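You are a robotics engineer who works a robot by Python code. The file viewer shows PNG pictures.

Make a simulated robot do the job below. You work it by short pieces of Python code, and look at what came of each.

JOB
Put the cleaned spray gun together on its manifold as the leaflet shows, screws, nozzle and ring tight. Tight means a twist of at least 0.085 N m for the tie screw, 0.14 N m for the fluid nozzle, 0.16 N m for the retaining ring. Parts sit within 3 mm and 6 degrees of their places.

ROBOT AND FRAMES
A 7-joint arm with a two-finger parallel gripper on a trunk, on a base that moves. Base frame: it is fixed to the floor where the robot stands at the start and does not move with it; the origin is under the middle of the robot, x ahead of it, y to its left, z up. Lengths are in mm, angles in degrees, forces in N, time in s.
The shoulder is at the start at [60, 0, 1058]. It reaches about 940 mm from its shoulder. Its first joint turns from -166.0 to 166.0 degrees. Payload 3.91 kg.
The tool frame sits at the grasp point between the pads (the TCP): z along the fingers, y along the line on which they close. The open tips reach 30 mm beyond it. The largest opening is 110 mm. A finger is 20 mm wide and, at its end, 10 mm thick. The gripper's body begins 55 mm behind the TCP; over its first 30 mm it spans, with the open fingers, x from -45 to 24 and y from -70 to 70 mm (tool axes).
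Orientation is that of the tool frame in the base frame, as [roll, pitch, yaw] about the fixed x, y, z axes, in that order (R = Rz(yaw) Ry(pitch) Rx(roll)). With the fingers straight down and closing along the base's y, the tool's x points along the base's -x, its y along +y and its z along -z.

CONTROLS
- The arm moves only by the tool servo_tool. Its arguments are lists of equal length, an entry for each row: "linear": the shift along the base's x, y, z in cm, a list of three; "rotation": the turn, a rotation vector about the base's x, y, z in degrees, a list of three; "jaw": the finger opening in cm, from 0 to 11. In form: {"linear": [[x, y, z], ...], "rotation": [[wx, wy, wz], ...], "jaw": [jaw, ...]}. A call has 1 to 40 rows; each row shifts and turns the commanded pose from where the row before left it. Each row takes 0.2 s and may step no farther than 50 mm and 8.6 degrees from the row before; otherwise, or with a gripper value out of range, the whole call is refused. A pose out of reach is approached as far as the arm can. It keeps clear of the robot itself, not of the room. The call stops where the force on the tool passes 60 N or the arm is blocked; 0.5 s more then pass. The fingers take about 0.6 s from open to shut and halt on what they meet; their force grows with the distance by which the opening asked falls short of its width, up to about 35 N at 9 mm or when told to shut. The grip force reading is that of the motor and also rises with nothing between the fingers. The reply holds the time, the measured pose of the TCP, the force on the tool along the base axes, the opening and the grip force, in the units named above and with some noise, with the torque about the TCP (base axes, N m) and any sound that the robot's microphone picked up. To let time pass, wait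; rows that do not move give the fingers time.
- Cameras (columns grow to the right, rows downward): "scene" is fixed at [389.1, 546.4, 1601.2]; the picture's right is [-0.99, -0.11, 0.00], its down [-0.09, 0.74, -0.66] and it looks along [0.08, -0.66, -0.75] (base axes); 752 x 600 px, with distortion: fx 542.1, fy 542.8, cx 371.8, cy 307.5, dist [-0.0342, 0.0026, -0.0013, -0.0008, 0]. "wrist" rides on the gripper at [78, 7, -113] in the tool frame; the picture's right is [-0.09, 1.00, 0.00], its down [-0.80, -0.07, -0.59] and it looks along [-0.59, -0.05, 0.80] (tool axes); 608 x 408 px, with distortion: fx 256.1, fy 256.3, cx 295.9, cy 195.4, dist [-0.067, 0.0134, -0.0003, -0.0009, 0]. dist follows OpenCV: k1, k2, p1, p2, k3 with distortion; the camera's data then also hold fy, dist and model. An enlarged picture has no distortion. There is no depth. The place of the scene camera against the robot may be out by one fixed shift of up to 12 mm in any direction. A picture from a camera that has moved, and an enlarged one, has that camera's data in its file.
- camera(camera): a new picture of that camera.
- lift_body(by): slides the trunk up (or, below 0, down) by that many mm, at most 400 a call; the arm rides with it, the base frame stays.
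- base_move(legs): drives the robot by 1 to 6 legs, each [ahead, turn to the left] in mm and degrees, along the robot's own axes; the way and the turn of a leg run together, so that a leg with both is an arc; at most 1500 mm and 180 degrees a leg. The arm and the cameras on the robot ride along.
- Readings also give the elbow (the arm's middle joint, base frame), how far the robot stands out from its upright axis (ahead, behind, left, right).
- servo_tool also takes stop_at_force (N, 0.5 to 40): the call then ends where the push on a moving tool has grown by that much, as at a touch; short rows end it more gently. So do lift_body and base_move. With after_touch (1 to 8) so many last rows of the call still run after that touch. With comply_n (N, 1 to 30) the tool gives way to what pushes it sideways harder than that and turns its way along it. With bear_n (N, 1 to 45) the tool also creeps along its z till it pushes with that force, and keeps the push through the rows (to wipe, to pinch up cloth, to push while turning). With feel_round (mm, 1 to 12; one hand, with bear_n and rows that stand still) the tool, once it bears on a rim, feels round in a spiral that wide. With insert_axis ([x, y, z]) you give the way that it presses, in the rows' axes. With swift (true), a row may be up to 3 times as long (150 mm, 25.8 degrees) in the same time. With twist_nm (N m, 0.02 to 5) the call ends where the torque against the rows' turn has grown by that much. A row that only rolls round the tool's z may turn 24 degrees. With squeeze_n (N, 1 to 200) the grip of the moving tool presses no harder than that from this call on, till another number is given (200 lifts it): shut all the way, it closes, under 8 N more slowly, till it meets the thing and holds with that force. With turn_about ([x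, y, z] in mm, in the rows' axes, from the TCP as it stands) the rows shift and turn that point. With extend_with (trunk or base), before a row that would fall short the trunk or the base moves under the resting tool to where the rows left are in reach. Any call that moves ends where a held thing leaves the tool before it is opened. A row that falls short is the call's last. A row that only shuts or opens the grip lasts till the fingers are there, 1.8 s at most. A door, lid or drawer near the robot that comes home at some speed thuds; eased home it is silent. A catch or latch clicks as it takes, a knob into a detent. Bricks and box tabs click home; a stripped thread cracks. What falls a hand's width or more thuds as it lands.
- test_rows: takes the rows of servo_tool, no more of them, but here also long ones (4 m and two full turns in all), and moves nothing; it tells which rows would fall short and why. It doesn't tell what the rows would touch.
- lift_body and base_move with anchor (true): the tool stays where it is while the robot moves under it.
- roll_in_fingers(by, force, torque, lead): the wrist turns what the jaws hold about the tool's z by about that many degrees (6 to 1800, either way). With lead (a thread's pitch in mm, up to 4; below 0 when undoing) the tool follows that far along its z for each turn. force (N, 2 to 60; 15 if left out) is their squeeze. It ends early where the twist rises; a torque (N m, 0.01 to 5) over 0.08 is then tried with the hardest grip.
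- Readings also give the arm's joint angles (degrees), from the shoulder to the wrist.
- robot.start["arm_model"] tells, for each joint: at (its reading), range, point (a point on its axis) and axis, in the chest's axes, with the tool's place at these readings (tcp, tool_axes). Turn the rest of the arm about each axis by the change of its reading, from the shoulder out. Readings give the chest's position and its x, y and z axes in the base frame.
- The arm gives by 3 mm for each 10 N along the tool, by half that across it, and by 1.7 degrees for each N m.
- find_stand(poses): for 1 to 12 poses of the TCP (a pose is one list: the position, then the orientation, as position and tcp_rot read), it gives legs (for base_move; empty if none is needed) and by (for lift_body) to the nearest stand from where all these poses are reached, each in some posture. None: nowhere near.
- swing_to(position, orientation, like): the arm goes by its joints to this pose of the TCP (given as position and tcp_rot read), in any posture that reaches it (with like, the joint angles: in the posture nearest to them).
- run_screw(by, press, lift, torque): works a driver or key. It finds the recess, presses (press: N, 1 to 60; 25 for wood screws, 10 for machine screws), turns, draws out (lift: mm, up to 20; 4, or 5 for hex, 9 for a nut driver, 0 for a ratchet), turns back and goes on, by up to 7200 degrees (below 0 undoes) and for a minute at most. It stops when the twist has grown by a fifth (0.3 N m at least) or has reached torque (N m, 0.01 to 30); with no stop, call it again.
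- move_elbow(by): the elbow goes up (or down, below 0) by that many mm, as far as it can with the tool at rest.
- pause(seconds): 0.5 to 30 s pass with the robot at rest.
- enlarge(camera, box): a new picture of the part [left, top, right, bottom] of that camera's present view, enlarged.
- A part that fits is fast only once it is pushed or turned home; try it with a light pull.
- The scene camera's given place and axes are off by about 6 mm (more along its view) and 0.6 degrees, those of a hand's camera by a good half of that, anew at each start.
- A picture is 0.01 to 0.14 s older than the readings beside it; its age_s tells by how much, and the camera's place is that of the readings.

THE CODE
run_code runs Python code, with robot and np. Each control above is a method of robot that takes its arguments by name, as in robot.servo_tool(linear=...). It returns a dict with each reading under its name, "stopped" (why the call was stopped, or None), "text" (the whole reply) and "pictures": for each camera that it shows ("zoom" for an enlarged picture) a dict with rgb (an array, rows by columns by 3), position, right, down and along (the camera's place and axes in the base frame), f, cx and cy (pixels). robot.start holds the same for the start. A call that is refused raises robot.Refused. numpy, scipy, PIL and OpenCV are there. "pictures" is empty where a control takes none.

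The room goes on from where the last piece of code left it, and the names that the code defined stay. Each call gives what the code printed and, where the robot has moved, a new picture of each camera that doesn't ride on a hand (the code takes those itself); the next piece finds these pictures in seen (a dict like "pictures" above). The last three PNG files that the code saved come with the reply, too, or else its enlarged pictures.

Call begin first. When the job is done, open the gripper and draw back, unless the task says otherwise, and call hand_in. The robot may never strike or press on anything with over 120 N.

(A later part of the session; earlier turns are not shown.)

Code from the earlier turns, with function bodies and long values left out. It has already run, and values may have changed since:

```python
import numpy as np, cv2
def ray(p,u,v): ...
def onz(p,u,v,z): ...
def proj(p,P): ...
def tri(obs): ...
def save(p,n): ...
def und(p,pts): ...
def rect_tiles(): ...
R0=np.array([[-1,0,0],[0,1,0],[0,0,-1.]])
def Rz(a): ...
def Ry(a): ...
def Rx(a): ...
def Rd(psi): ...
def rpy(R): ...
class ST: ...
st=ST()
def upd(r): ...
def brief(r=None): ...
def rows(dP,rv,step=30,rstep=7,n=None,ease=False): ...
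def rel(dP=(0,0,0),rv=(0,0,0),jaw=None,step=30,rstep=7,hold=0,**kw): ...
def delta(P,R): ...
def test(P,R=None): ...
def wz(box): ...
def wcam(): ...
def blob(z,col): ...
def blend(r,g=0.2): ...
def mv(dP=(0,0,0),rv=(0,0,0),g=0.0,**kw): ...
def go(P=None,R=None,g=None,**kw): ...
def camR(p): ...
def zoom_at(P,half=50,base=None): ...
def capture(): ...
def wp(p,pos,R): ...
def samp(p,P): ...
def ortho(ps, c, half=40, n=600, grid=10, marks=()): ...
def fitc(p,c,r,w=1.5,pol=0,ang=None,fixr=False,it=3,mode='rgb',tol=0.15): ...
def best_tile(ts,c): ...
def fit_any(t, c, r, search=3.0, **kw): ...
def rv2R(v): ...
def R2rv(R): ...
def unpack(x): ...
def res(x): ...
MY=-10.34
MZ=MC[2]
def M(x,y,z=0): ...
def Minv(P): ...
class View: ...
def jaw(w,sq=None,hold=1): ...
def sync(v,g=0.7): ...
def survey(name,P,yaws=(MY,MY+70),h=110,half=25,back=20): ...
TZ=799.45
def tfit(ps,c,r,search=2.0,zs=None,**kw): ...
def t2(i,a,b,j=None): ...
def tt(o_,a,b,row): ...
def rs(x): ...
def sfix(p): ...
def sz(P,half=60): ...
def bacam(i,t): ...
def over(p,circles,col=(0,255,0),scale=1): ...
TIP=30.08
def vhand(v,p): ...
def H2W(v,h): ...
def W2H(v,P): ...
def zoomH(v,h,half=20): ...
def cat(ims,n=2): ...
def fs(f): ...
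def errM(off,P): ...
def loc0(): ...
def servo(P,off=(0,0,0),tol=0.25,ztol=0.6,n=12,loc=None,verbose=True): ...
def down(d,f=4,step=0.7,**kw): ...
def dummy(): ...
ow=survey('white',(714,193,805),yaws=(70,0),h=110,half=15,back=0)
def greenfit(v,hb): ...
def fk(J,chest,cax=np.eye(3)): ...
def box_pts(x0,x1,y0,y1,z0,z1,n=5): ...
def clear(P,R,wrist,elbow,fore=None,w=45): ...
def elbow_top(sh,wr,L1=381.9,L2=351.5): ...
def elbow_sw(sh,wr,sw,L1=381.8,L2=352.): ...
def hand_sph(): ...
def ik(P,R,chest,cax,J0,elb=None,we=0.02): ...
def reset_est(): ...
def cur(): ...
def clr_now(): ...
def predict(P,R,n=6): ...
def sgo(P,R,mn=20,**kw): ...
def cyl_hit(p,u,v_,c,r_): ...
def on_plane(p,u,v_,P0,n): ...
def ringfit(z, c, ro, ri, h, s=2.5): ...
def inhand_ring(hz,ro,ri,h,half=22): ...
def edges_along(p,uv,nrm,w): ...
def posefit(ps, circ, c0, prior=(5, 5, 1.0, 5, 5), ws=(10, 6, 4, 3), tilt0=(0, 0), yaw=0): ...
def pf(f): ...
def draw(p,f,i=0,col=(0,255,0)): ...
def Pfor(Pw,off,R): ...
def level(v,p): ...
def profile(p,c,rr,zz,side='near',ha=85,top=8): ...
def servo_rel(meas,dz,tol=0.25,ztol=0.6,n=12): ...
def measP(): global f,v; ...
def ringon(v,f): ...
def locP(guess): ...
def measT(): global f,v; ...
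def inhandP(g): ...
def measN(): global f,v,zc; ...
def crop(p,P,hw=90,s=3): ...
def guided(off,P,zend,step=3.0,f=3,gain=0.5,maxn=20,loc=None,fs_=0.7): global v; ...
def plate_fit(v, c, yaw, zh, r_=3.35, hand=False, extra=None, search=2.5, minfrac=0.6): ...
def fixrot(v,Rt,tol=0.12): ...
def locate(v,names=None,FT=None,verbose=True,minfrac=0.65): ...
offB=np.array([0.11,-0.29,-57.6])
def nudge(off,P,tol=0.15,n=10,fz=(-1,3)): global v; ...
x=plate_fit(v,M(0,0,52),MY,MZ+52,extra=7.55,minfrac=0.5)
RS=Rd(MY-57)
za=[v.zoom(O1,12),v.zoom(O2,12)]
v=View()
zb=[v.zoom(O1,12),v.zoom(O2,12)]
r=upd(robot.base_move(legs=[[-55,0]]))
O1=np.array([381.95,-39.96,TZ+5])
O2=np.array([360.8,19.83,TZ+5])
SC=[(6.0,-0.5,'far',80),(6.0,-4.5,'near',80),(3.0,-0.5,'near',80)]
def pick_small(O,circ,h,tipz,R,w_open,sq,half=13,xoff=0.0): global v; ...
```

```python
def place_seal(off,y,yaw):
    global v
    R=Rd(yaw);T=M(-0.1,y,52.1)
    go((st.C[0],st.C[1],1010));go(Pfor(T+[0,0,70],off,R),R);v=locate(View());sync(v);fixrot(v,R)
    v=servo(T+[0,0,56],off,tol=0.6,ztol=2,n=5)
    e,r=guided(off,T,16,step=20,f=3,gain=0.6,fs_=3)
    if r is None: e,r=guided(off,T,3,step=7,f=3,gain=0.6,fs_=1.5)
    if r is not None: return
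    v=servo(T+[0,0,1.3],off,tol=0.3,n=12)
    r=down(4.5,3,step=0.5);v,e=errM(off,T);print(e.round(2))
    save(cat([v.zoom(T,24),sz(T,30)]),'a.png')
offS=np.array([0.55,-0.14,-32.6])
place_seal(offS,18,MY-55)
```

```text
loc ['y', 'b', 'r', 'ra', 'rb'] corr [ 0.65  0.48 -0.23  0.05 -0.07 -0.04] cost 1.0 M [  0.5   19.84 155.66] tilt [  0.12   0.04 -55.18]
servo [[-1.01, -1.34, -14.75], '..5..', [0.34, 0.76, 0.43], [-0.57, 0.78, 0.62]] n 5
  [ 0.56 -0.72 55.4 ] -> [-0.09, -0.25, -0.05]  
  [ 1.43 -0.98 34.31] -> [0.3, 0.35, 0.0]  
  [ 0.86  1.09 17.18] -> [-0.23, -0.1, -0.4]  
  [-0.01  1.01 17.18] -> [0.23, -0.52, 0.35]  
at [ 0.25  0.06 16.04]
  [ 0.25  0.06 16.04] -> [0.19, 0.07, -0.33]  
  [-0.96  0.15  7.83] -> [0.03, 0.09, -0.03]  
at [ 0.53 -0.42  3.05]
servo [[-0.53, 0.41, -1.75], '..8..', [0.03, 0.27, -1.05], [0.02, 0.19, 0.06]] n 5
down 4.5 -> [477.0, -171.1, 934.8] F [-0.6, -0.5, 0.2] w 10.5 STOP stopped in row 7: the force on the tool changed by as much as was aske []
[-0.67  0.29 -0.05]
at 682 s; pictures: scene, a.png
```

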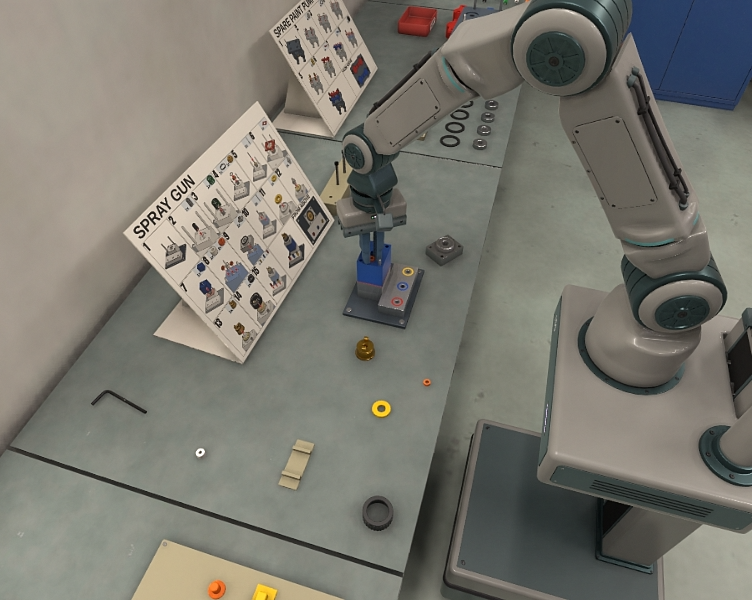

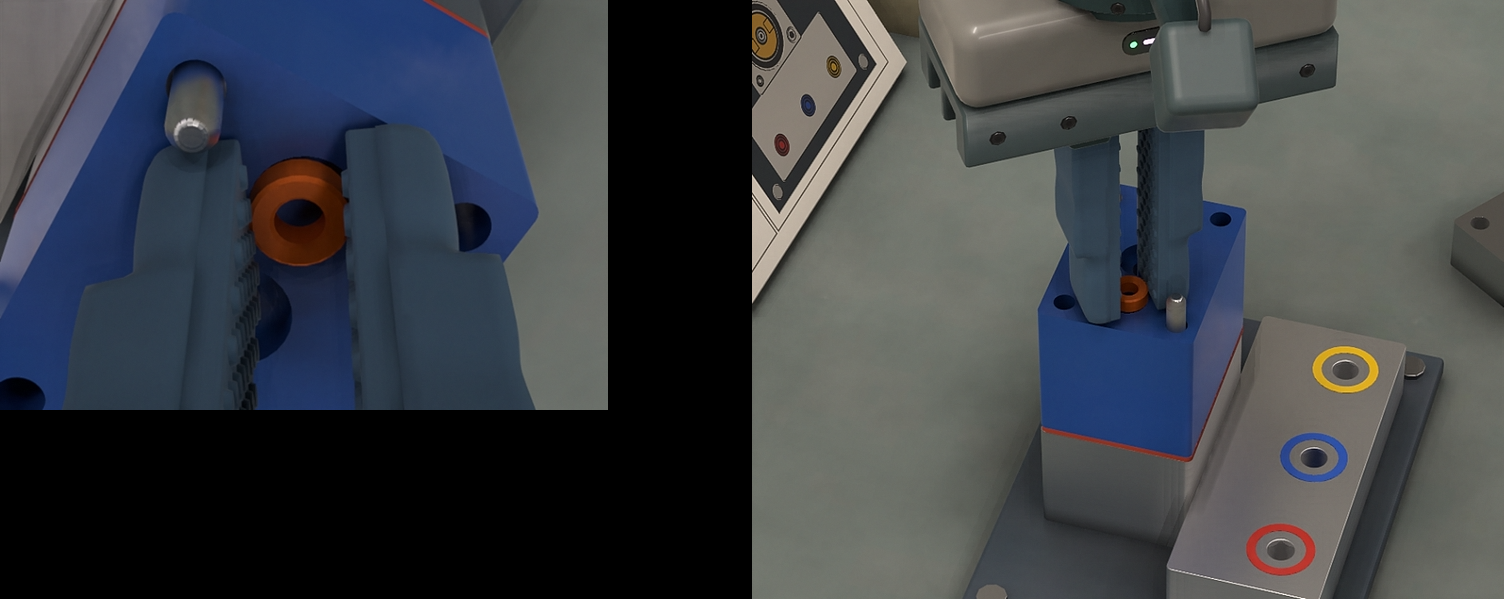

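```python
def seek(off,T,zin,depth=3.0,f=3,n=8,loc=None):
    # part rests at the rim: slide toward the target and try down again
    global v
    loc=loc or loc0
    for i in range(n):
        v=loc();e=H2W(v,off)-T;print(' seek',e.round(2))
        if e[2]<zin: return e
        mv((-0.9*e[0],-0.9*e[1],0.4),hold=2)
        v=loc();e=H2W(v,off)-T
        if np.linalg.norm(e[:2])>0.45: continue
        r=mv((0,0,-(e[2]+depth)),step=0.4,stop_at_force=f,hold=2)
    v=loc();return H2W(v,off)-T
T=M(-0.1,18,52.1);e=seek(offS,T,-1.2);print(e)
save(cat([v.zoom(T,24),sz(T,30)]),'a.png')
```

```text
seek [-0.67  0.3  -0.05]
 seek [-0.55 -0.64 -0.2 ]
 seek [ 0.58 -0.4  -0.21]
 seek [ 0.75 -0.38  0.73]
 seek [0.66 0.67 0.67]
 seek [-0.34  0.65  1.51]
 seek [-0.64 -0.14 -2.36]
[-0.64379523 -0.14004024 -2.36233251]
at 689 s; pictures: scene, a.png
```

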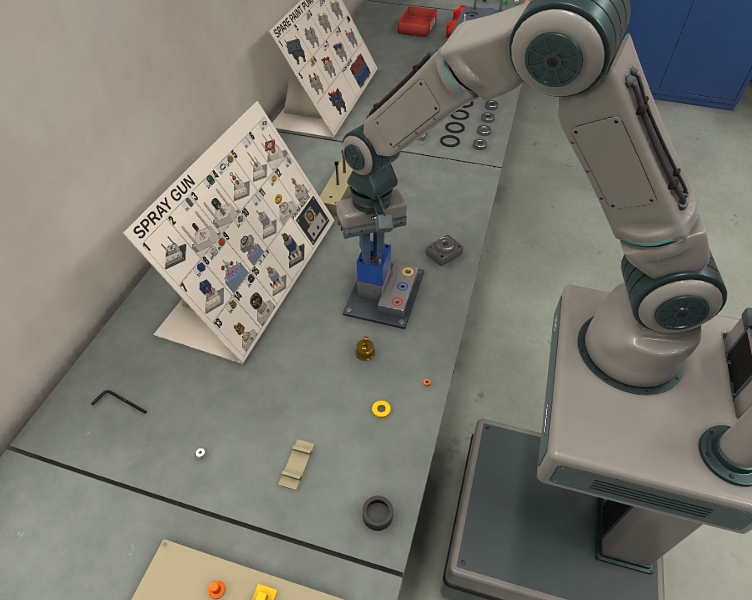

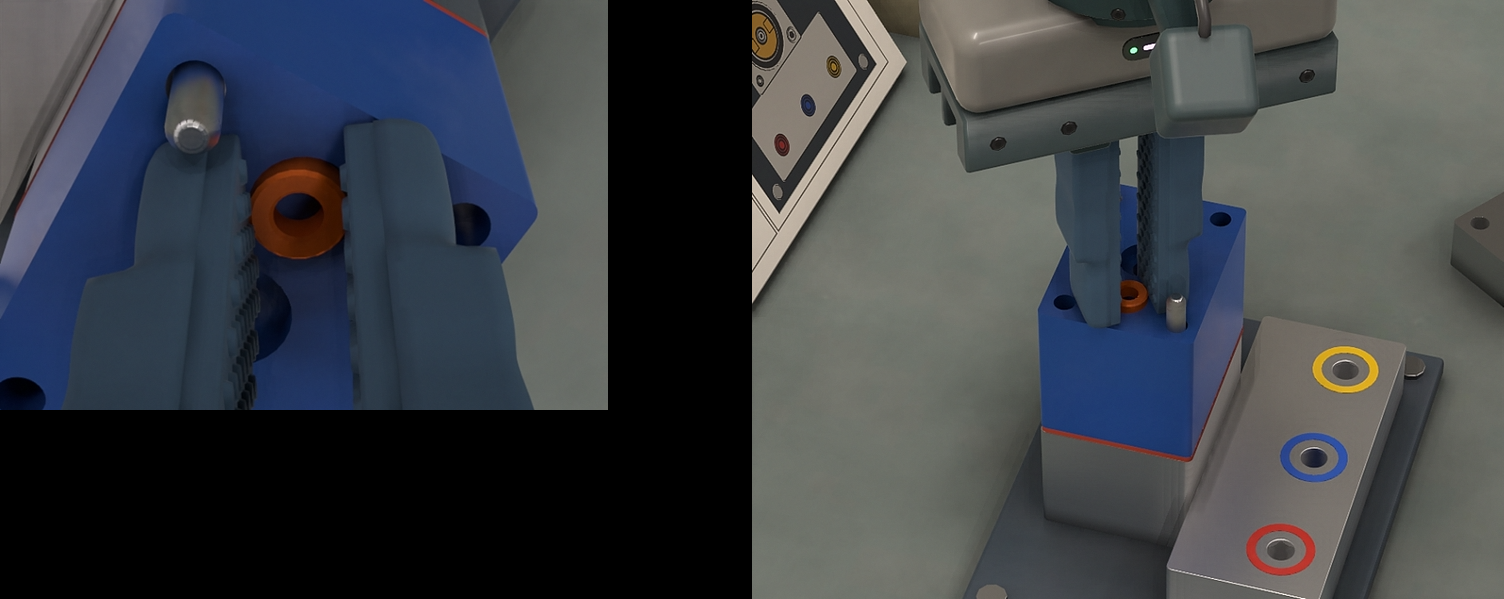

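```python
def finish_seal(T):
    global v
    jaw(17);mv((0,0,7),step=1.5,hold=2);jaw(3,sq=200);tipo=np.array([0.5,-0.1,-TIP])
    v,e=errM(tipo,T);mv((-0.6*e[0],-0.6*e[1],0))
    r=down(8,8,step=0.7);v,e=errM(tipo,T);print('pressed at',e.round(2))
    mv((0,0,12),step=2);jaw(20);v,e=errM(tipo,T);z=v.zoom(T,24)
    mv((-0.6*e[0],-0.6*e[1],25),step=4);mv((0,0,45),step=8);return z
z=finish_seal(T)
go(M(-40,100,175));fo2=pick_small(O2,SC,5,1.5,Rd(MY-20),22,8);save(z,'b.png')
```

```text
down 8 -> [480.0, -170.9, 934.4] F [1.5, 0.0, 1.8] w 3.2 STOP stopped in row 13: the force on the tool changed by as much as was ask []
pressed at [ 0.59 -0.55  2.51]
c=[361.68  19.1  804.45] tilt=[0. 0.] frac=1.0 sd=0.2
down 14 -> [362.3, 19.1, 829.8] F [-0.4, -0.5, 0.6] w 22.2 STOP stopped in row 12: the force on the tool changed by as much as was ask []
open c=[ -0.38  -1.59 -27.59] tilt=[0. 0.] frac=0.99 sd=0.19
w 11.6 8.1
held c=[ -0.61  -0.03 -27.21] tilt=[-6.6  6.9] frac=0.5 sd=0.51
at 714 s; pictures: scene, a.png, b.png
```

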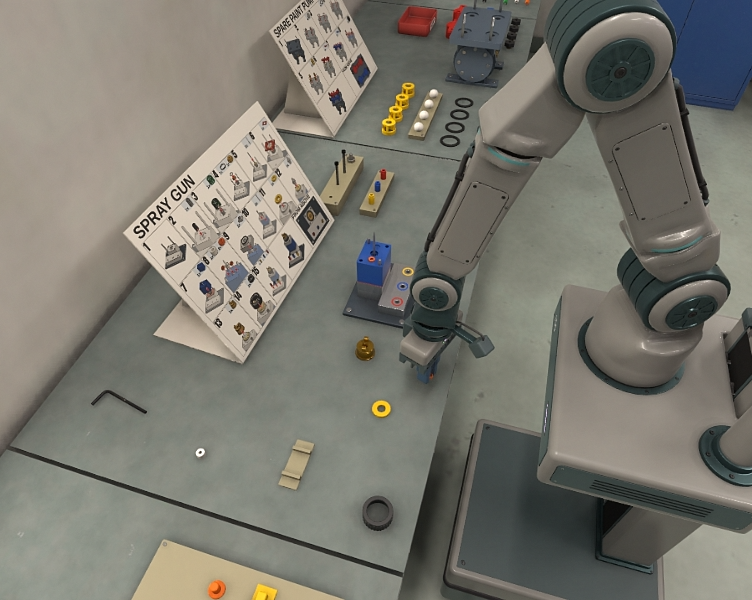

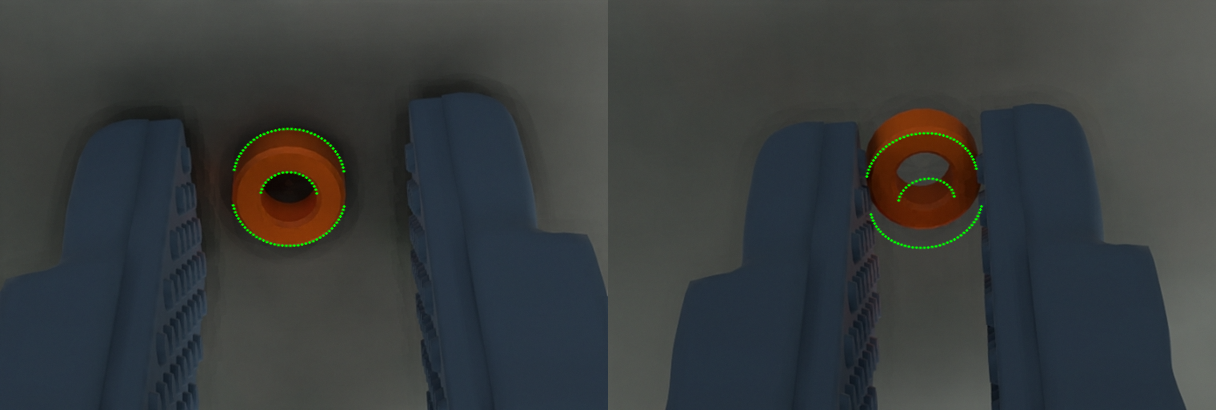

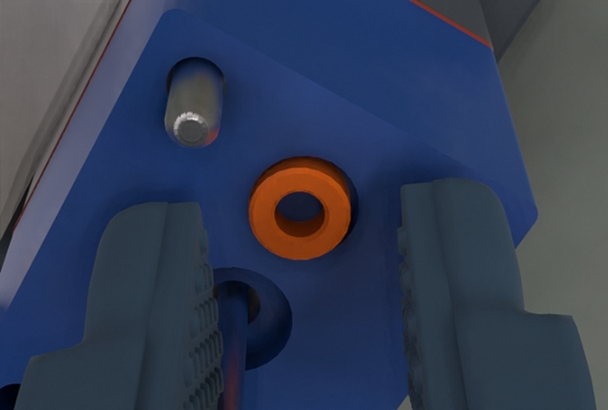

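```python
v=View();z2=zoomH(v,(-2,0,-28),13)
for z0 in (-26,-28,-30):
    f0=fit_any(z2,(-3,0,z0),6,4);f2=posefit(z2,SC,f0['c']+[0,0,.5],prior=(5,5,5,15,15),ws=(10,6,4,3));print(fs(f0),pf(f2))
save(cv2.resize(draw(z2,f2),None,fx=2,fy=2),'a.png')
```

```text
c=[ -4.17  -0.23 -26.  ] r=5.75 frac=0.75 sd=0.081 c=[ -3.99   0.   -26.34] tilt=[-3.9 -0.1] frac=0.97 sd=0.21
c=[ -3.11  -0.31 -28.  ] r=5.85 frac=0.75 sd=0.082 c=[ -3.98   0.   -26.36] tilt=[-3.9 -0.1] frac=0.97 sd=0.22
c=[ -2.04  -0.4  -30.  ] r=5.94 frac=0.75 sd=0.088 c=[ -3.99   0.   -26.34] tilt=[-3.9 -0.1] frac=0.96 sd=0.22
at 714 s; pictures: a.png
```

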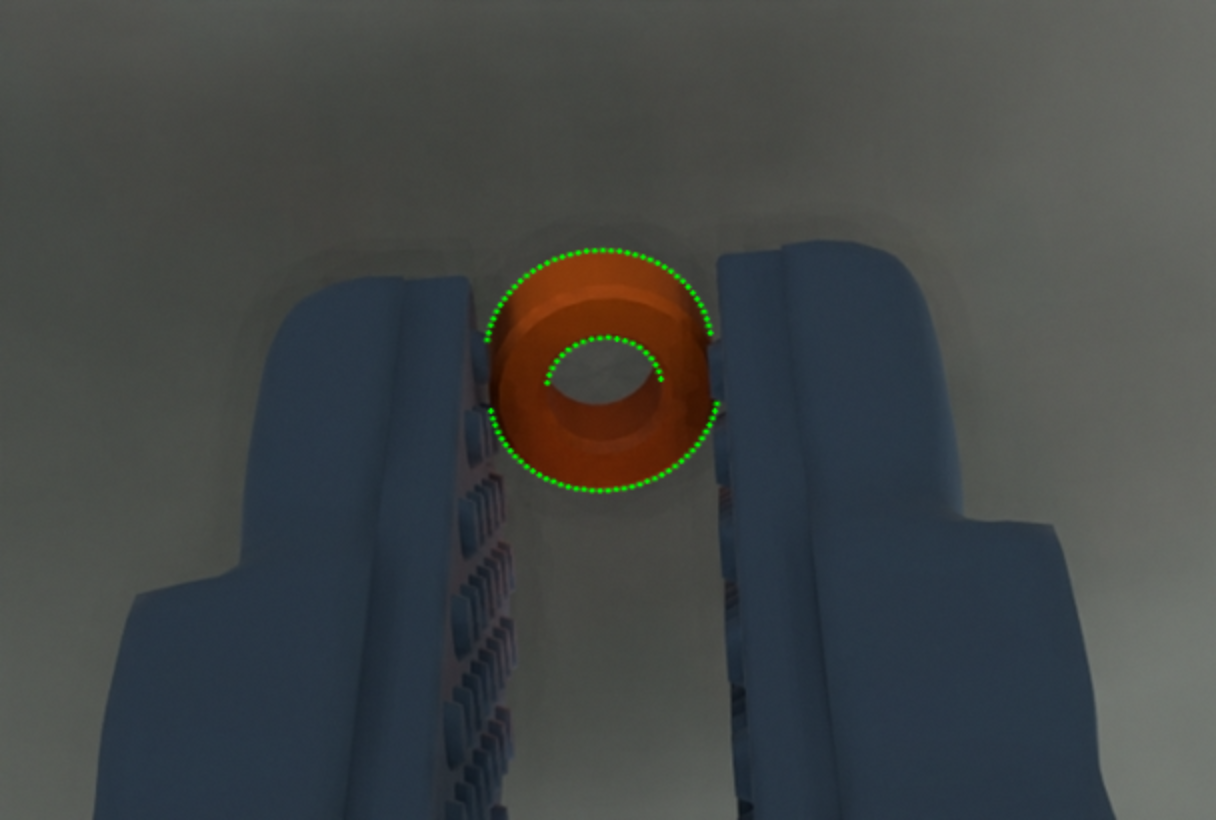

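```python
mv((0,0,-14),step=3);r=down(12,2.5);jaw(22,sq=200);mv((0,0,12),step=3,hold=2);v=View()
O2n=np.r_[H2W(v,(-4,0,0))[:2],TZ+5]
def pick_small(O,circ,h,tipz,R,w_open,sq,half=13,xoff=0.0,skip=False):
    global v
    if not skip: go((O[0],O[1],TZ+TIP+h+25),R,jaw=w_open,squeeze_n=200)
    go((O[0],O[1],TZ+TIP+h+4),R,step=8)
    v=View();z=v.zoom(O,half);f0=fit_any(z,O+[0,0,circ[0][1]],circ[0][0],4);f=posefit(z,circ,f0['c']-[0,0,circ[0][1]],prior=(5,5,0.1,.01,.01),ws=(6,4,3));print(pf(f))
    e=f['c']-H2W(v,(xoff,-0.1,0));mv((e[0],e[1],0),hold=2)
    r=down(h+9,2.2,step=0.8)
    if not r['stopped']: print('no touch');return None
    if tipz>0.3: mv((0,0,tipz+0.3),hold=2,step=1)
    g=np.array([xoff,0,-TIP+h-tipz])
    for i in range(10):
        v=View();z=zoomH(v,g,half);f0=fit_any(z,g+[0,0,circ[0][1]],circ[0][0],4)
        f=posefit(z,circ,f0['c']-[0,0,circ[0][1]],prior=(5,5,3,.01,.01),ws=(6,4,3));e=f['c']-[xoff,-0.1,g[2]]
        if abs(e[1])<0.35 and abs(e[0])<0.7 and abs(e[2])<0.8: break
        if tipz<=0.3: e[2]=0
        mv(0.6*(v.R@R0.T@e),hold=2,stop_at_force=4)
    print('open',i,pf(f))
    jaw(2*circ[0][0]+4);jaw(0,sq=sq,hold=3);print('w',st.r['width'],st.r['gripper_force'])
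    mv((0,0,20),step=4,hold=2)
    v=View();z2=zoomH(v,f['c'],half);f0=fit_any(z2,f['c']+[0,0,circ[0][1]],circ[0][0],4)
    f2=posefit(z2,circ,f0['c']-[0,0,circ[0][1]],prior=(5,5,3,8,8),ws=(10,6,4,3));print('held',pf(f2))
    save(cat([draw(z,f),draw(z2,f2)]),'a.png');return f2
fo2=pick_small(O2n,SC,5,2.0,Rd(MY-20),22,7,skip=True)
```

```text
down 12 -> [362.1, 19.9, 831.0] F [-0.3, -0.7, 1.2] w 11.3 STOP stopped in row 14: the force on the tool changed by as much as was ask []
c=[358.13  22.38 804.44] tilt=[0. 0.] frac=1.0 sd=0.18
down 14 -> [358.4, 21.7, 829.8] F [-0.4, -0.2, 0.7] w 22.2 STOP stopped in row 11: the force on the tool changed by as much as was ask []
open 1 c=[  0.47   0.24 -27.44] tilt=[0. 0.] frac=1.0 sd=0.19
w 10.5 13.3
held c=[  1.14  -0.09 -27.49] tilt=[-0.2 -0.8] frac=0.88 sd=0.29
at 731 s; pictures: scene, a.png
```

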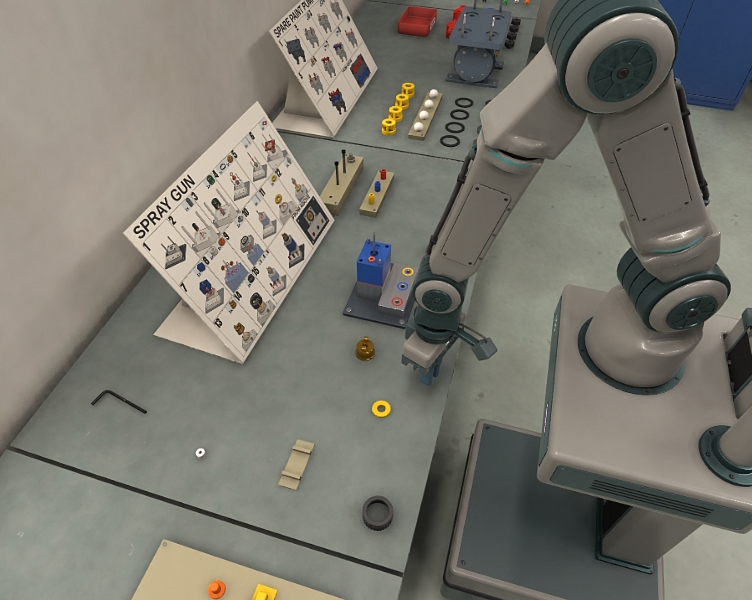

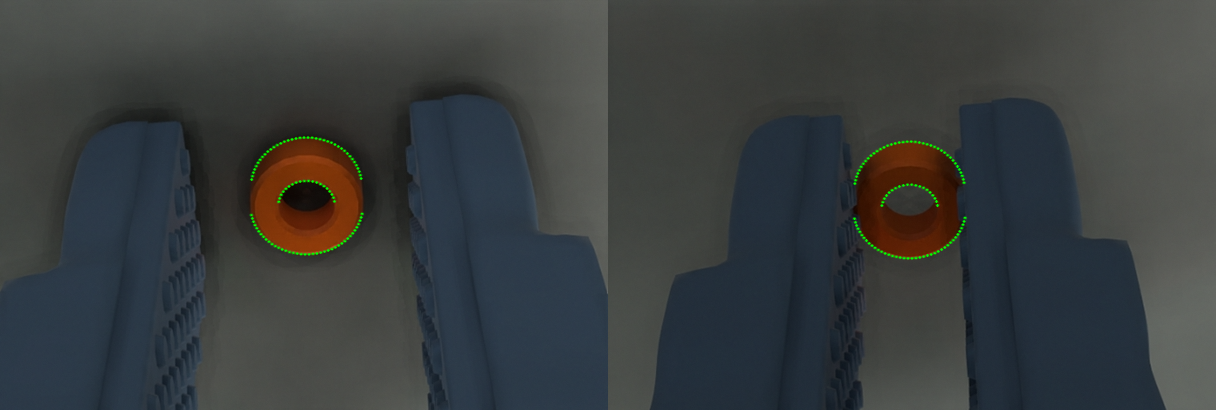

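```python
offS=np.array([1.14,-0.09,-32.5]);T=M(-0.1,-18,52.1)
place_seal(offS,-18,MY-62)
v,e=errM(offS,T)
if -1.2<e[2]<1: e=seek(offS,T,-1.2,n=10)
print(e);save(cat([v.zoom(T,24),sz(T,30)]),'a.png')
```

```text
loc ['y', 'b', 'r', 'ra'] corr [ 0.4   0.24 -0.17  0.03 -0.02  0.04] cost 0.4 M [ -0.28 -16.74 153.86] tilt [  0.33   0.08 -62.05]
servo [[-0.68, 0.13, -13.57], [-0.95, -0.09, -0.01], [-0.01, 0.13, -0.08]] n 4
  [-0.06 -0.24 56.1 ] -> [-0.15, 0.03, -0.26]  
  [-0.53 -0.17 36.56] -> [0.08, -0.14, 0.09]  
at [-0.19  0.25 16.27]
  [-0.2   0.24 16.28] -> [0.1, -0.41, -0.38]  
  [0.08 0.45 8.93] -> [-0.14, 0.28, -0.07]  
at [-1.6   0.4   2.46]
servo [[1.6, -0.4, -1.17], [-1.45, 0.83, -0.23], [-0.28, 0.99, -1.1], [-0.17, -0.13, 0.06]] n 4
down 4.5 -> [471.3, -206.0, 933.6] F [-0.8, -0.2, 0.8] w 10.5 STOP stopped in row 6: the force on the tool changed by as much as was aske []
[-0.69  0.24 -0.79]
 seek [-0.69  0.24 -0.81]
 seek [-0.64  0.35  0.12]
 seek [ 0.71 -0.5   0.1 ]
 seek [-0.49  0.39  0.82]
 seek [-0.38  0.34  0.87]
 seek [1.37 0.49 1.37]
 seek [-0.48 -0.64  2.25]
 seek [-0.4  -0.56  2.29]
 seek [0.6  0.43 3.23]
 seek [-0.3  -0.54  3.12]
[ 0.80229398 -0.28693243  3.11067125]
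at 755 s; pictures: scene, a.png
```

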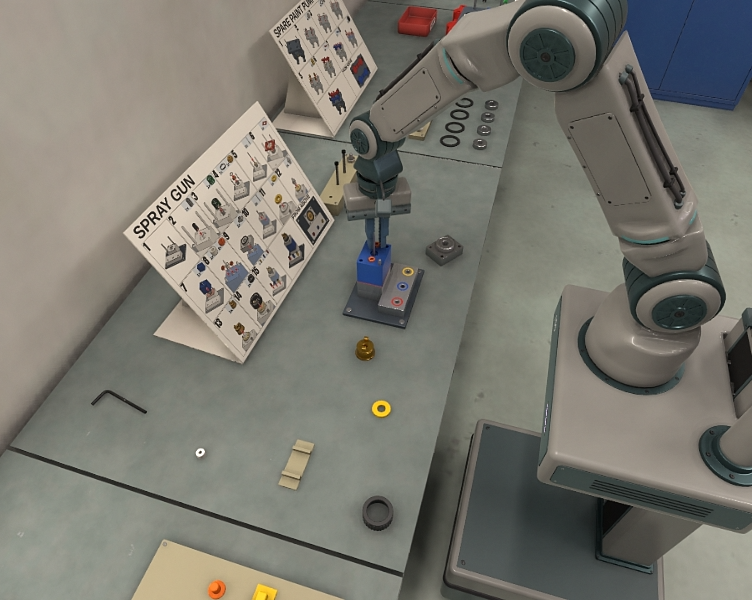

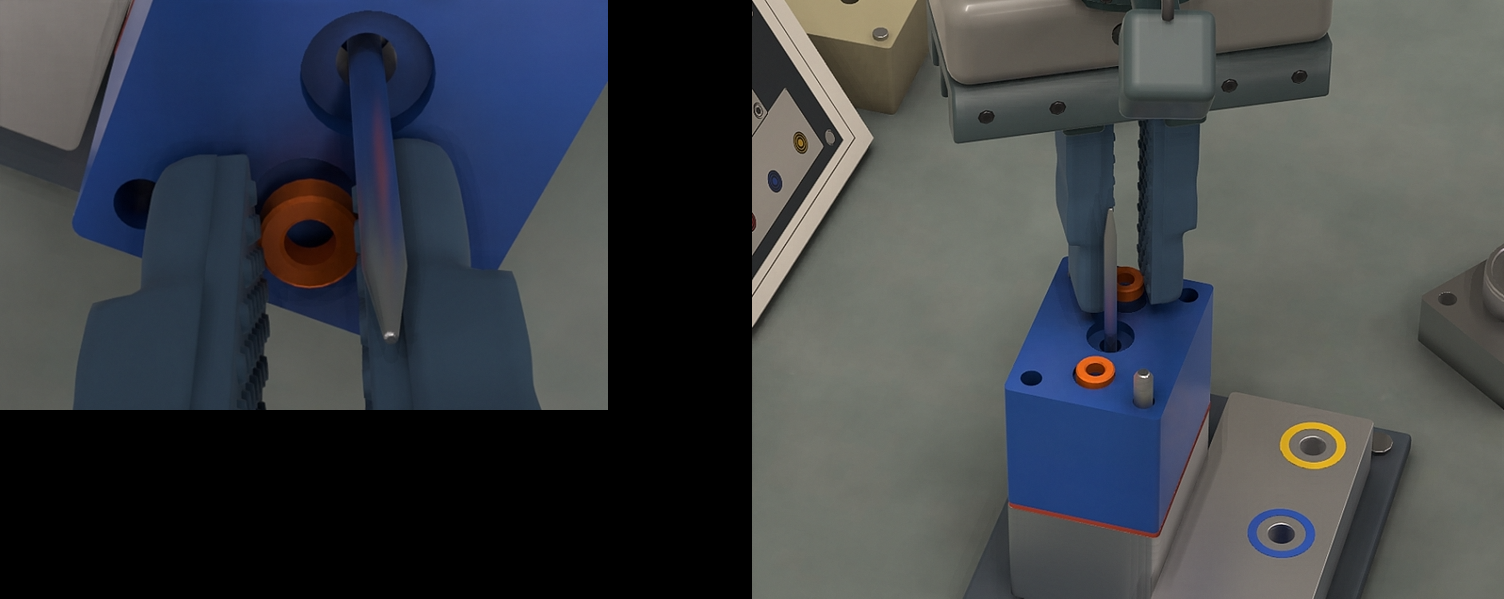

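```python
def insert(off,T,zin,depth,f=5,tries=5,tol=0.35,h=1.0,loc=None):
    global v
    loc=loc or loc0
    for k in range(tries):
        v=servo(T+[0,0,h],off,tol=tol,ztol=0.7,n=10,loc=loc)
        e=H2W(v,off)-T
        r=mv((0,0,-(e[2]+depth+0.5)),step=0.5,stop_at_force=f,hold=2);v=loc();e=H2W(v,off)-T;print(' try',k,e.round(2),r.get('mean force',r['force']),'STOP' if r['stopped'] else '')
        if e[2]<zin: return e
        if e[2]<-0.5:
            r=mv((-0.5*e[0],-0.5*e[1],-(e[2]+depth+0.5)),step=0.4,stop_at_force=f,hold=2);v=loc();e=H2W(v,off)-T;print('  more',e.round(2),r.get('mean force',r['force']))
            if e[2]<zin: return e
    return e
e=insert(offS,T,-1.7,2.5)
save(cat([v.zoom(T,24),sz(T,30)]),'a.png')
```

```text
servo [[-0.8, 0.29, -2.12], '..9..', [-0.95, 0.98, 0.26], [0.31, 0.04, 0.51]] n 4
 try 0 [-0.1   1.17 -0.85] [0.06, 0.16, 1.17] 
  more [-0.08  1.19 -0.85] [0.0, -0.5, 1.5]
servo [[0.08, -1.19, 1.85], [0.05, -0.19, 0.58]] n 4
 try 1 [ 0.16  1.35 -0.77] [-0.5, 0.4, -0.2] STOP
  more [ 0.18  1.3  -0.94] [-0.2, -0.3, 0.7]
servo [[-0.18, -1.31, 1.92], '..9..', [-0.58, -0.96, 0.66], [0.28, 0.1, -0.35]] n 4
 try 2 [-0.46 -0.39 -0.93] [-0.1, -0.4, 0.0] STOP
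  more [-0.36 -1.12 -2.48] [0.17, 0.4, 2.33]
at 778 s; pictures: scene, a.png
```

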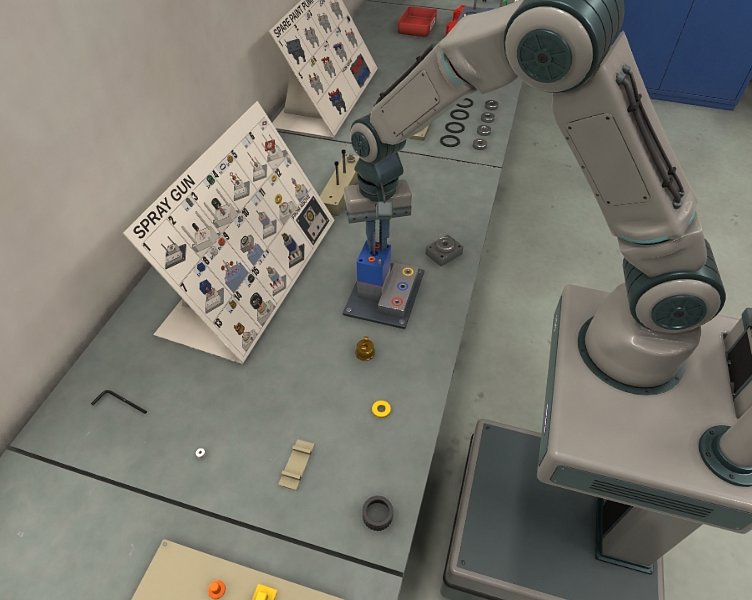

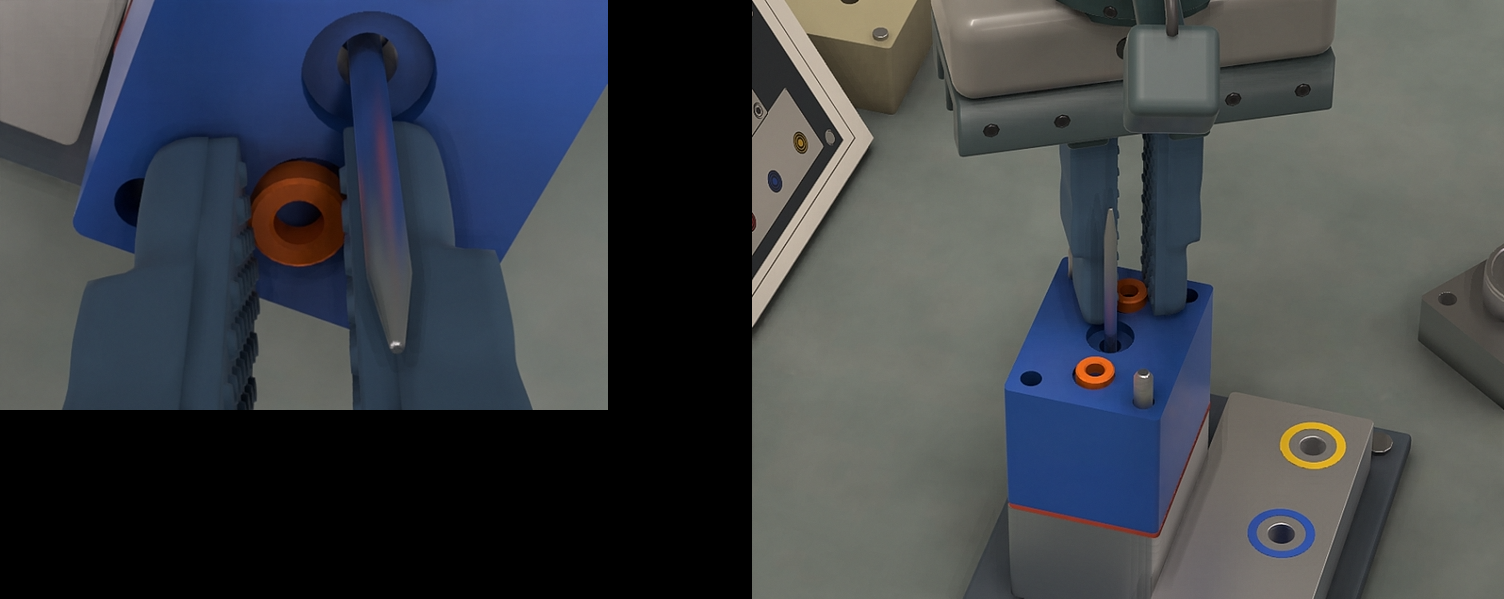

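```python
v=locate(View());z=v.zoom(T+[0,0,3],13)
f0=fit_any(z,T+[0,0,4.5],6,3);f=posefit(z,SC,f0['c']+[0,0,.5],prior=(5,5,3,15,15),ws=(10,6,4,3));print(pf(f),(f['c']-T).round(2),W2H(v,f['c']).round(2))
zs_=sz(T,30);cs=crop(zs_,T,50,6)
save(cat([cv2.resize(over(dict(z,rgb=draw(z,f)),[(T,6.56)],(255,255,0)),None,fx=1.5,fy=1.5),over(cs,[(T,6.56),(T+[0,0,2.5],6),(M(-0.1,18,54.6),6)],(255,255,0))]),'a.png')
```

```text
loc ['y', 'b', 'r', 'ra'] corr [ 0.23 -0.67  0.14 -0.02 -0.   -0.  ] cost 0.6 M [ -0.78 -18.07  82.11] tilt [ -0.03  -0.16 -62.04]
c=[ 471.88 -208.8   904.2 ] tilt=[ 1.  -0.6] frac=0.73 sd=0.35 [-0.41 -1.04  2.77] [  1.06  -0.11 -27.24]
at 778 s; pictures: a.png
```

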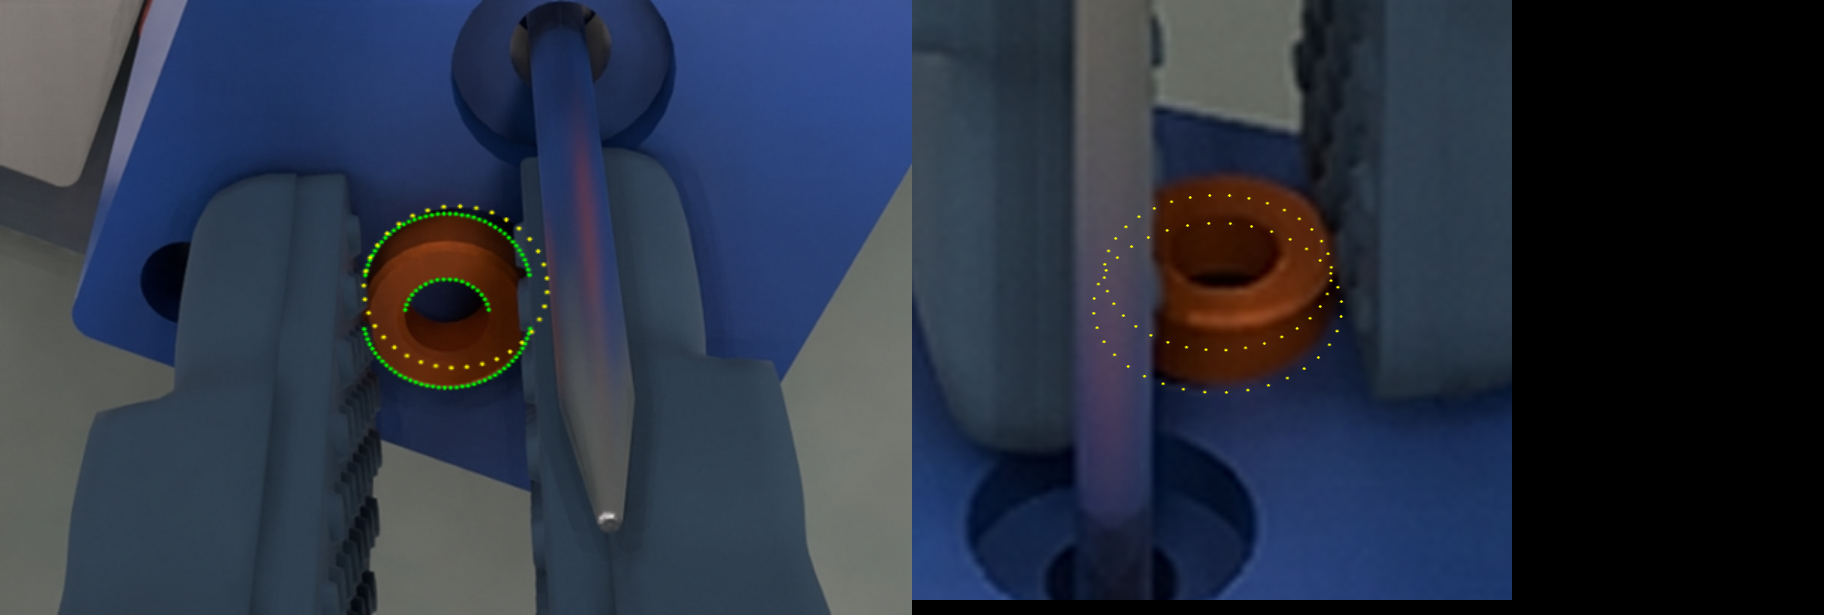

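```python
mv((0,0,0.5));z=finish_seal(T)
go(M(0,0,175),Rd(MY));v=locate(View())
for y in (18,-18):
    zz=v.zoom(M(0,y,54),12);f0=fit_any(zz,M(0,y,54.1),6,2);f=posefit(zz,[SC[0],SC[2],(5.5,0,'near',80)],f0['c']+[0,0,.5],prior=(5,5,0.3,15,15),ws=(6,4,3));print(pf(f),Minv(f['c']).round(2))
save(cat([v.zoom(M(0,0,55),30),crop(sz(M(0,0,52),30),M(0,0,52),120,3)]),'a.png')
```

```text
down 8 -> [471.8, -206.2, 933.7] F [-0.3, 0.4, 0.4] w 2.7 STOP stopped in row 11: the force on the tool changed by as much as was ask []
pressed at [-0.4   0.8   2.54]
loc ['y', 'b', 'r', 'ra', 'rb', 'rc', 'rd'] corr [ 0.25 -0.25  0.45  0.02 -0.07  0.06] cost 1.2 M [ -1.23  -0.38 175.91] tilt [-0.   -0.37  0.16]
c=[ 478.04 -172.53  903.94] tilt=[ -0.6 -14.1] frac=0.65 sd=0.36 [-0.76 17.68 54.61]
c=[ 471.56 -208.15  903.94] tilt=[ -5.9 -11.7] frac=0.66 sd=0.44 [ -0.74 -18.52  54.61]
at 793 s; pictures: scene, a.png
```

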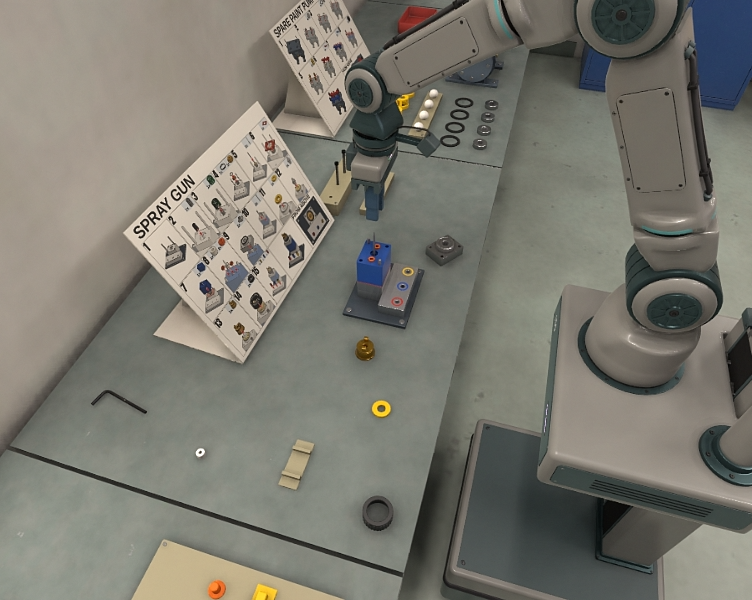

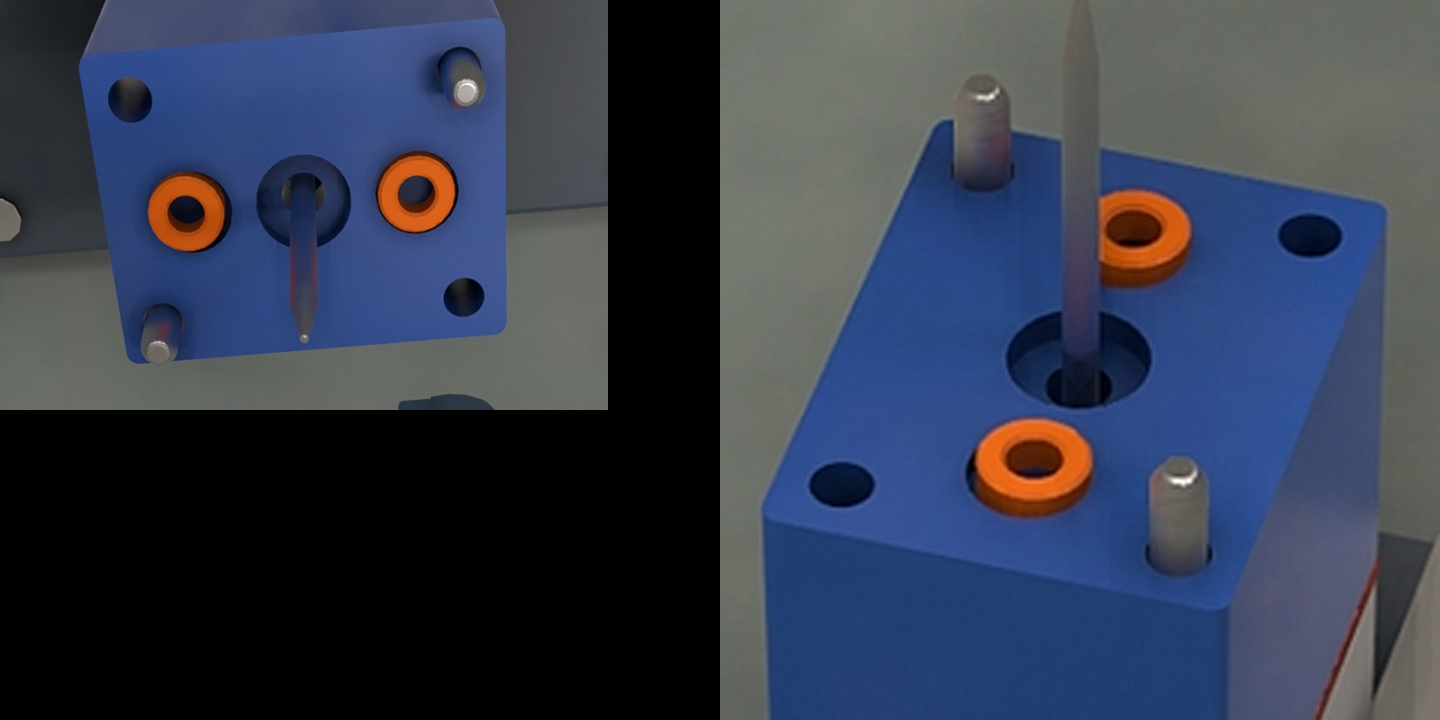

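```python
WH=np.array([709.1,192.6,TZ+8])
print(profile(ow[1],WH,np.arange(2,7.6,.05),np.arange(-10,1,.1),top=5),profile(ow[1],WH,np.arange(2,7.6,.05),np.arange(-3,1,.1),side='far',top=4))
WC=[(7.0,-0.5,'far',80),(7.0,-7.5,'near',80),(2.4,-0.4,'near',80)]
print(test((709,192,832),Rd(0)))
go((560,60,1020),Rd(0));go((690,185,900),jaw=24,squeeze_n=200)
fw=pick_small(WH,WC,8,3.8,Rd(0),24,8,half=14);brief()
```

```text
[(2.3, 0.3, 8.23), (6.95, 0.9, 5.3), (6.65, -6.8, 4.08), (6.25, 0.9, 3.64), (2.2, -7.4, 0.81)] [(7.05, 0.8, 7.0), (2.55, 0.9, 5.46), (2.5, -2.6, 3.91), (4.75, 0.6, 0.63)]
every row is in reach
c=[709.86 192.74 807.43] tilt=[-0. -0.] frac=0.85 sd=0.2
down 17 -> [711.1, 192.4, 829.5] F [0.5, -0.1, 1.0] w 24.2 STOP stopped in row 17: the force on the tool changed by as much as was ask []
open 2 c=[ -0.16  -0.23 -26.67] tilt=[-0. -0.] frac=0.79 sd=0.2
w 13.7 5.5
held c=[ -0.82  -0.06 -25.86] tilt=[-0.5 -2.8] frac=0.88 sd=0.31
t=811.1 P=[711.2, 192.0, 854.1] rot=[179.8, 0.1, 180.0] F=[-0.02, -0.09, -0.51] T=[0.03, 0.0, -0.01] w=13.7 g=5.0 J=[-29.3, 67.0, -5.5, 48.7, 5.7, 64.4, 14.3]  ["joints allow a turn about the tool's z of: [170.0, -200.0]"]
at 811 s; pictures: scene, a.png
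```

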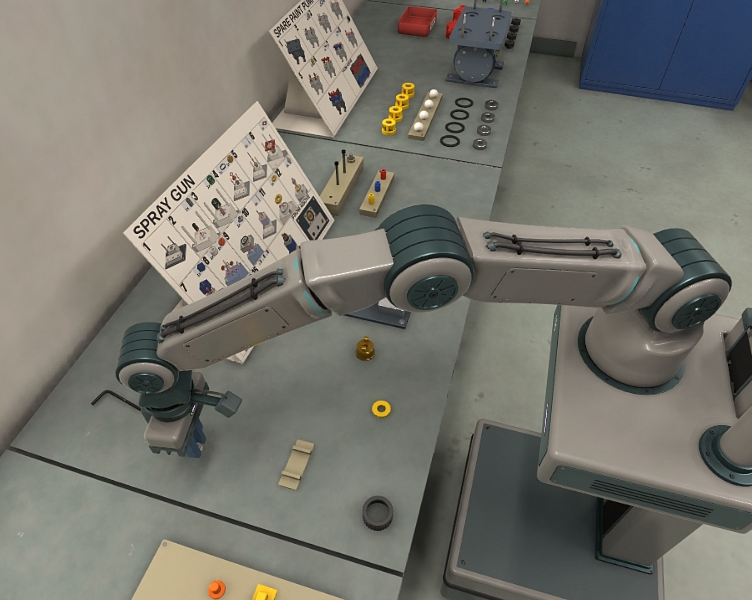

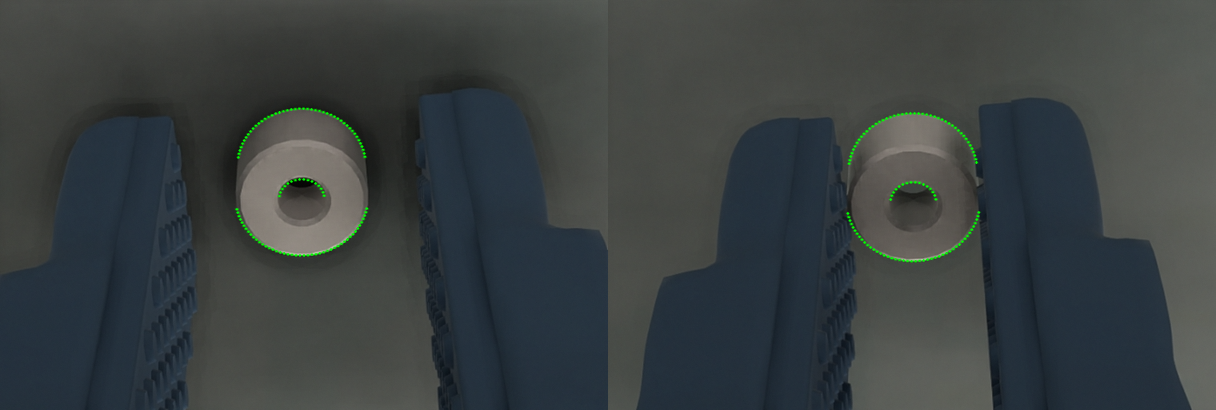

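```python
RW=Rz(MY)@rv2R([0.5,2.6,0])@R0
offW=fw['c']+rv2R([-0.5,-2.6,0])@[0,0,-8]
go((690,185,950));go((560,60,1030));go(Pfor(M(0,0,135),offW,RW),RW);v=locate(View());sync(v);fixrot(v,RW)
v=locate(View());zw=v.zoom(M(0,0,104),12);zs_=sz(M(0,0,104),30)
cw=crop(zw,M(0,0,104),100,3);cs=crop(zs_,M(0,0,104),50,6)
save(cat([over(cw,[(M(0,0,105),0.6),(M(0,0,95),2)]),over(cs,[(M(0,0,105),0.6),(M(0,0,95),2)])]),'a.png')
```

```text
loc ['y', 'b', 'r', 'ra', 'rb', 'rc', 'rd'] corr [-0.53  0.7   0.28  0.07  0.02  0.  ] cost 1.8 M [ -0.43   1.05 170.49] tilt [1.07 2.38 0.18]
loc ['y', 'b', 'r', 'ra', 'rb', 'rc', 'rd'] corr [ 0.19  0.07  0.08 -0.03 -0.04 -0.13] cost 1.1 M [ -0.3    0.41 171.05] tilt [ 0.99  2.37 -0.32]
at 817 s; pictures: scene, a.png
```

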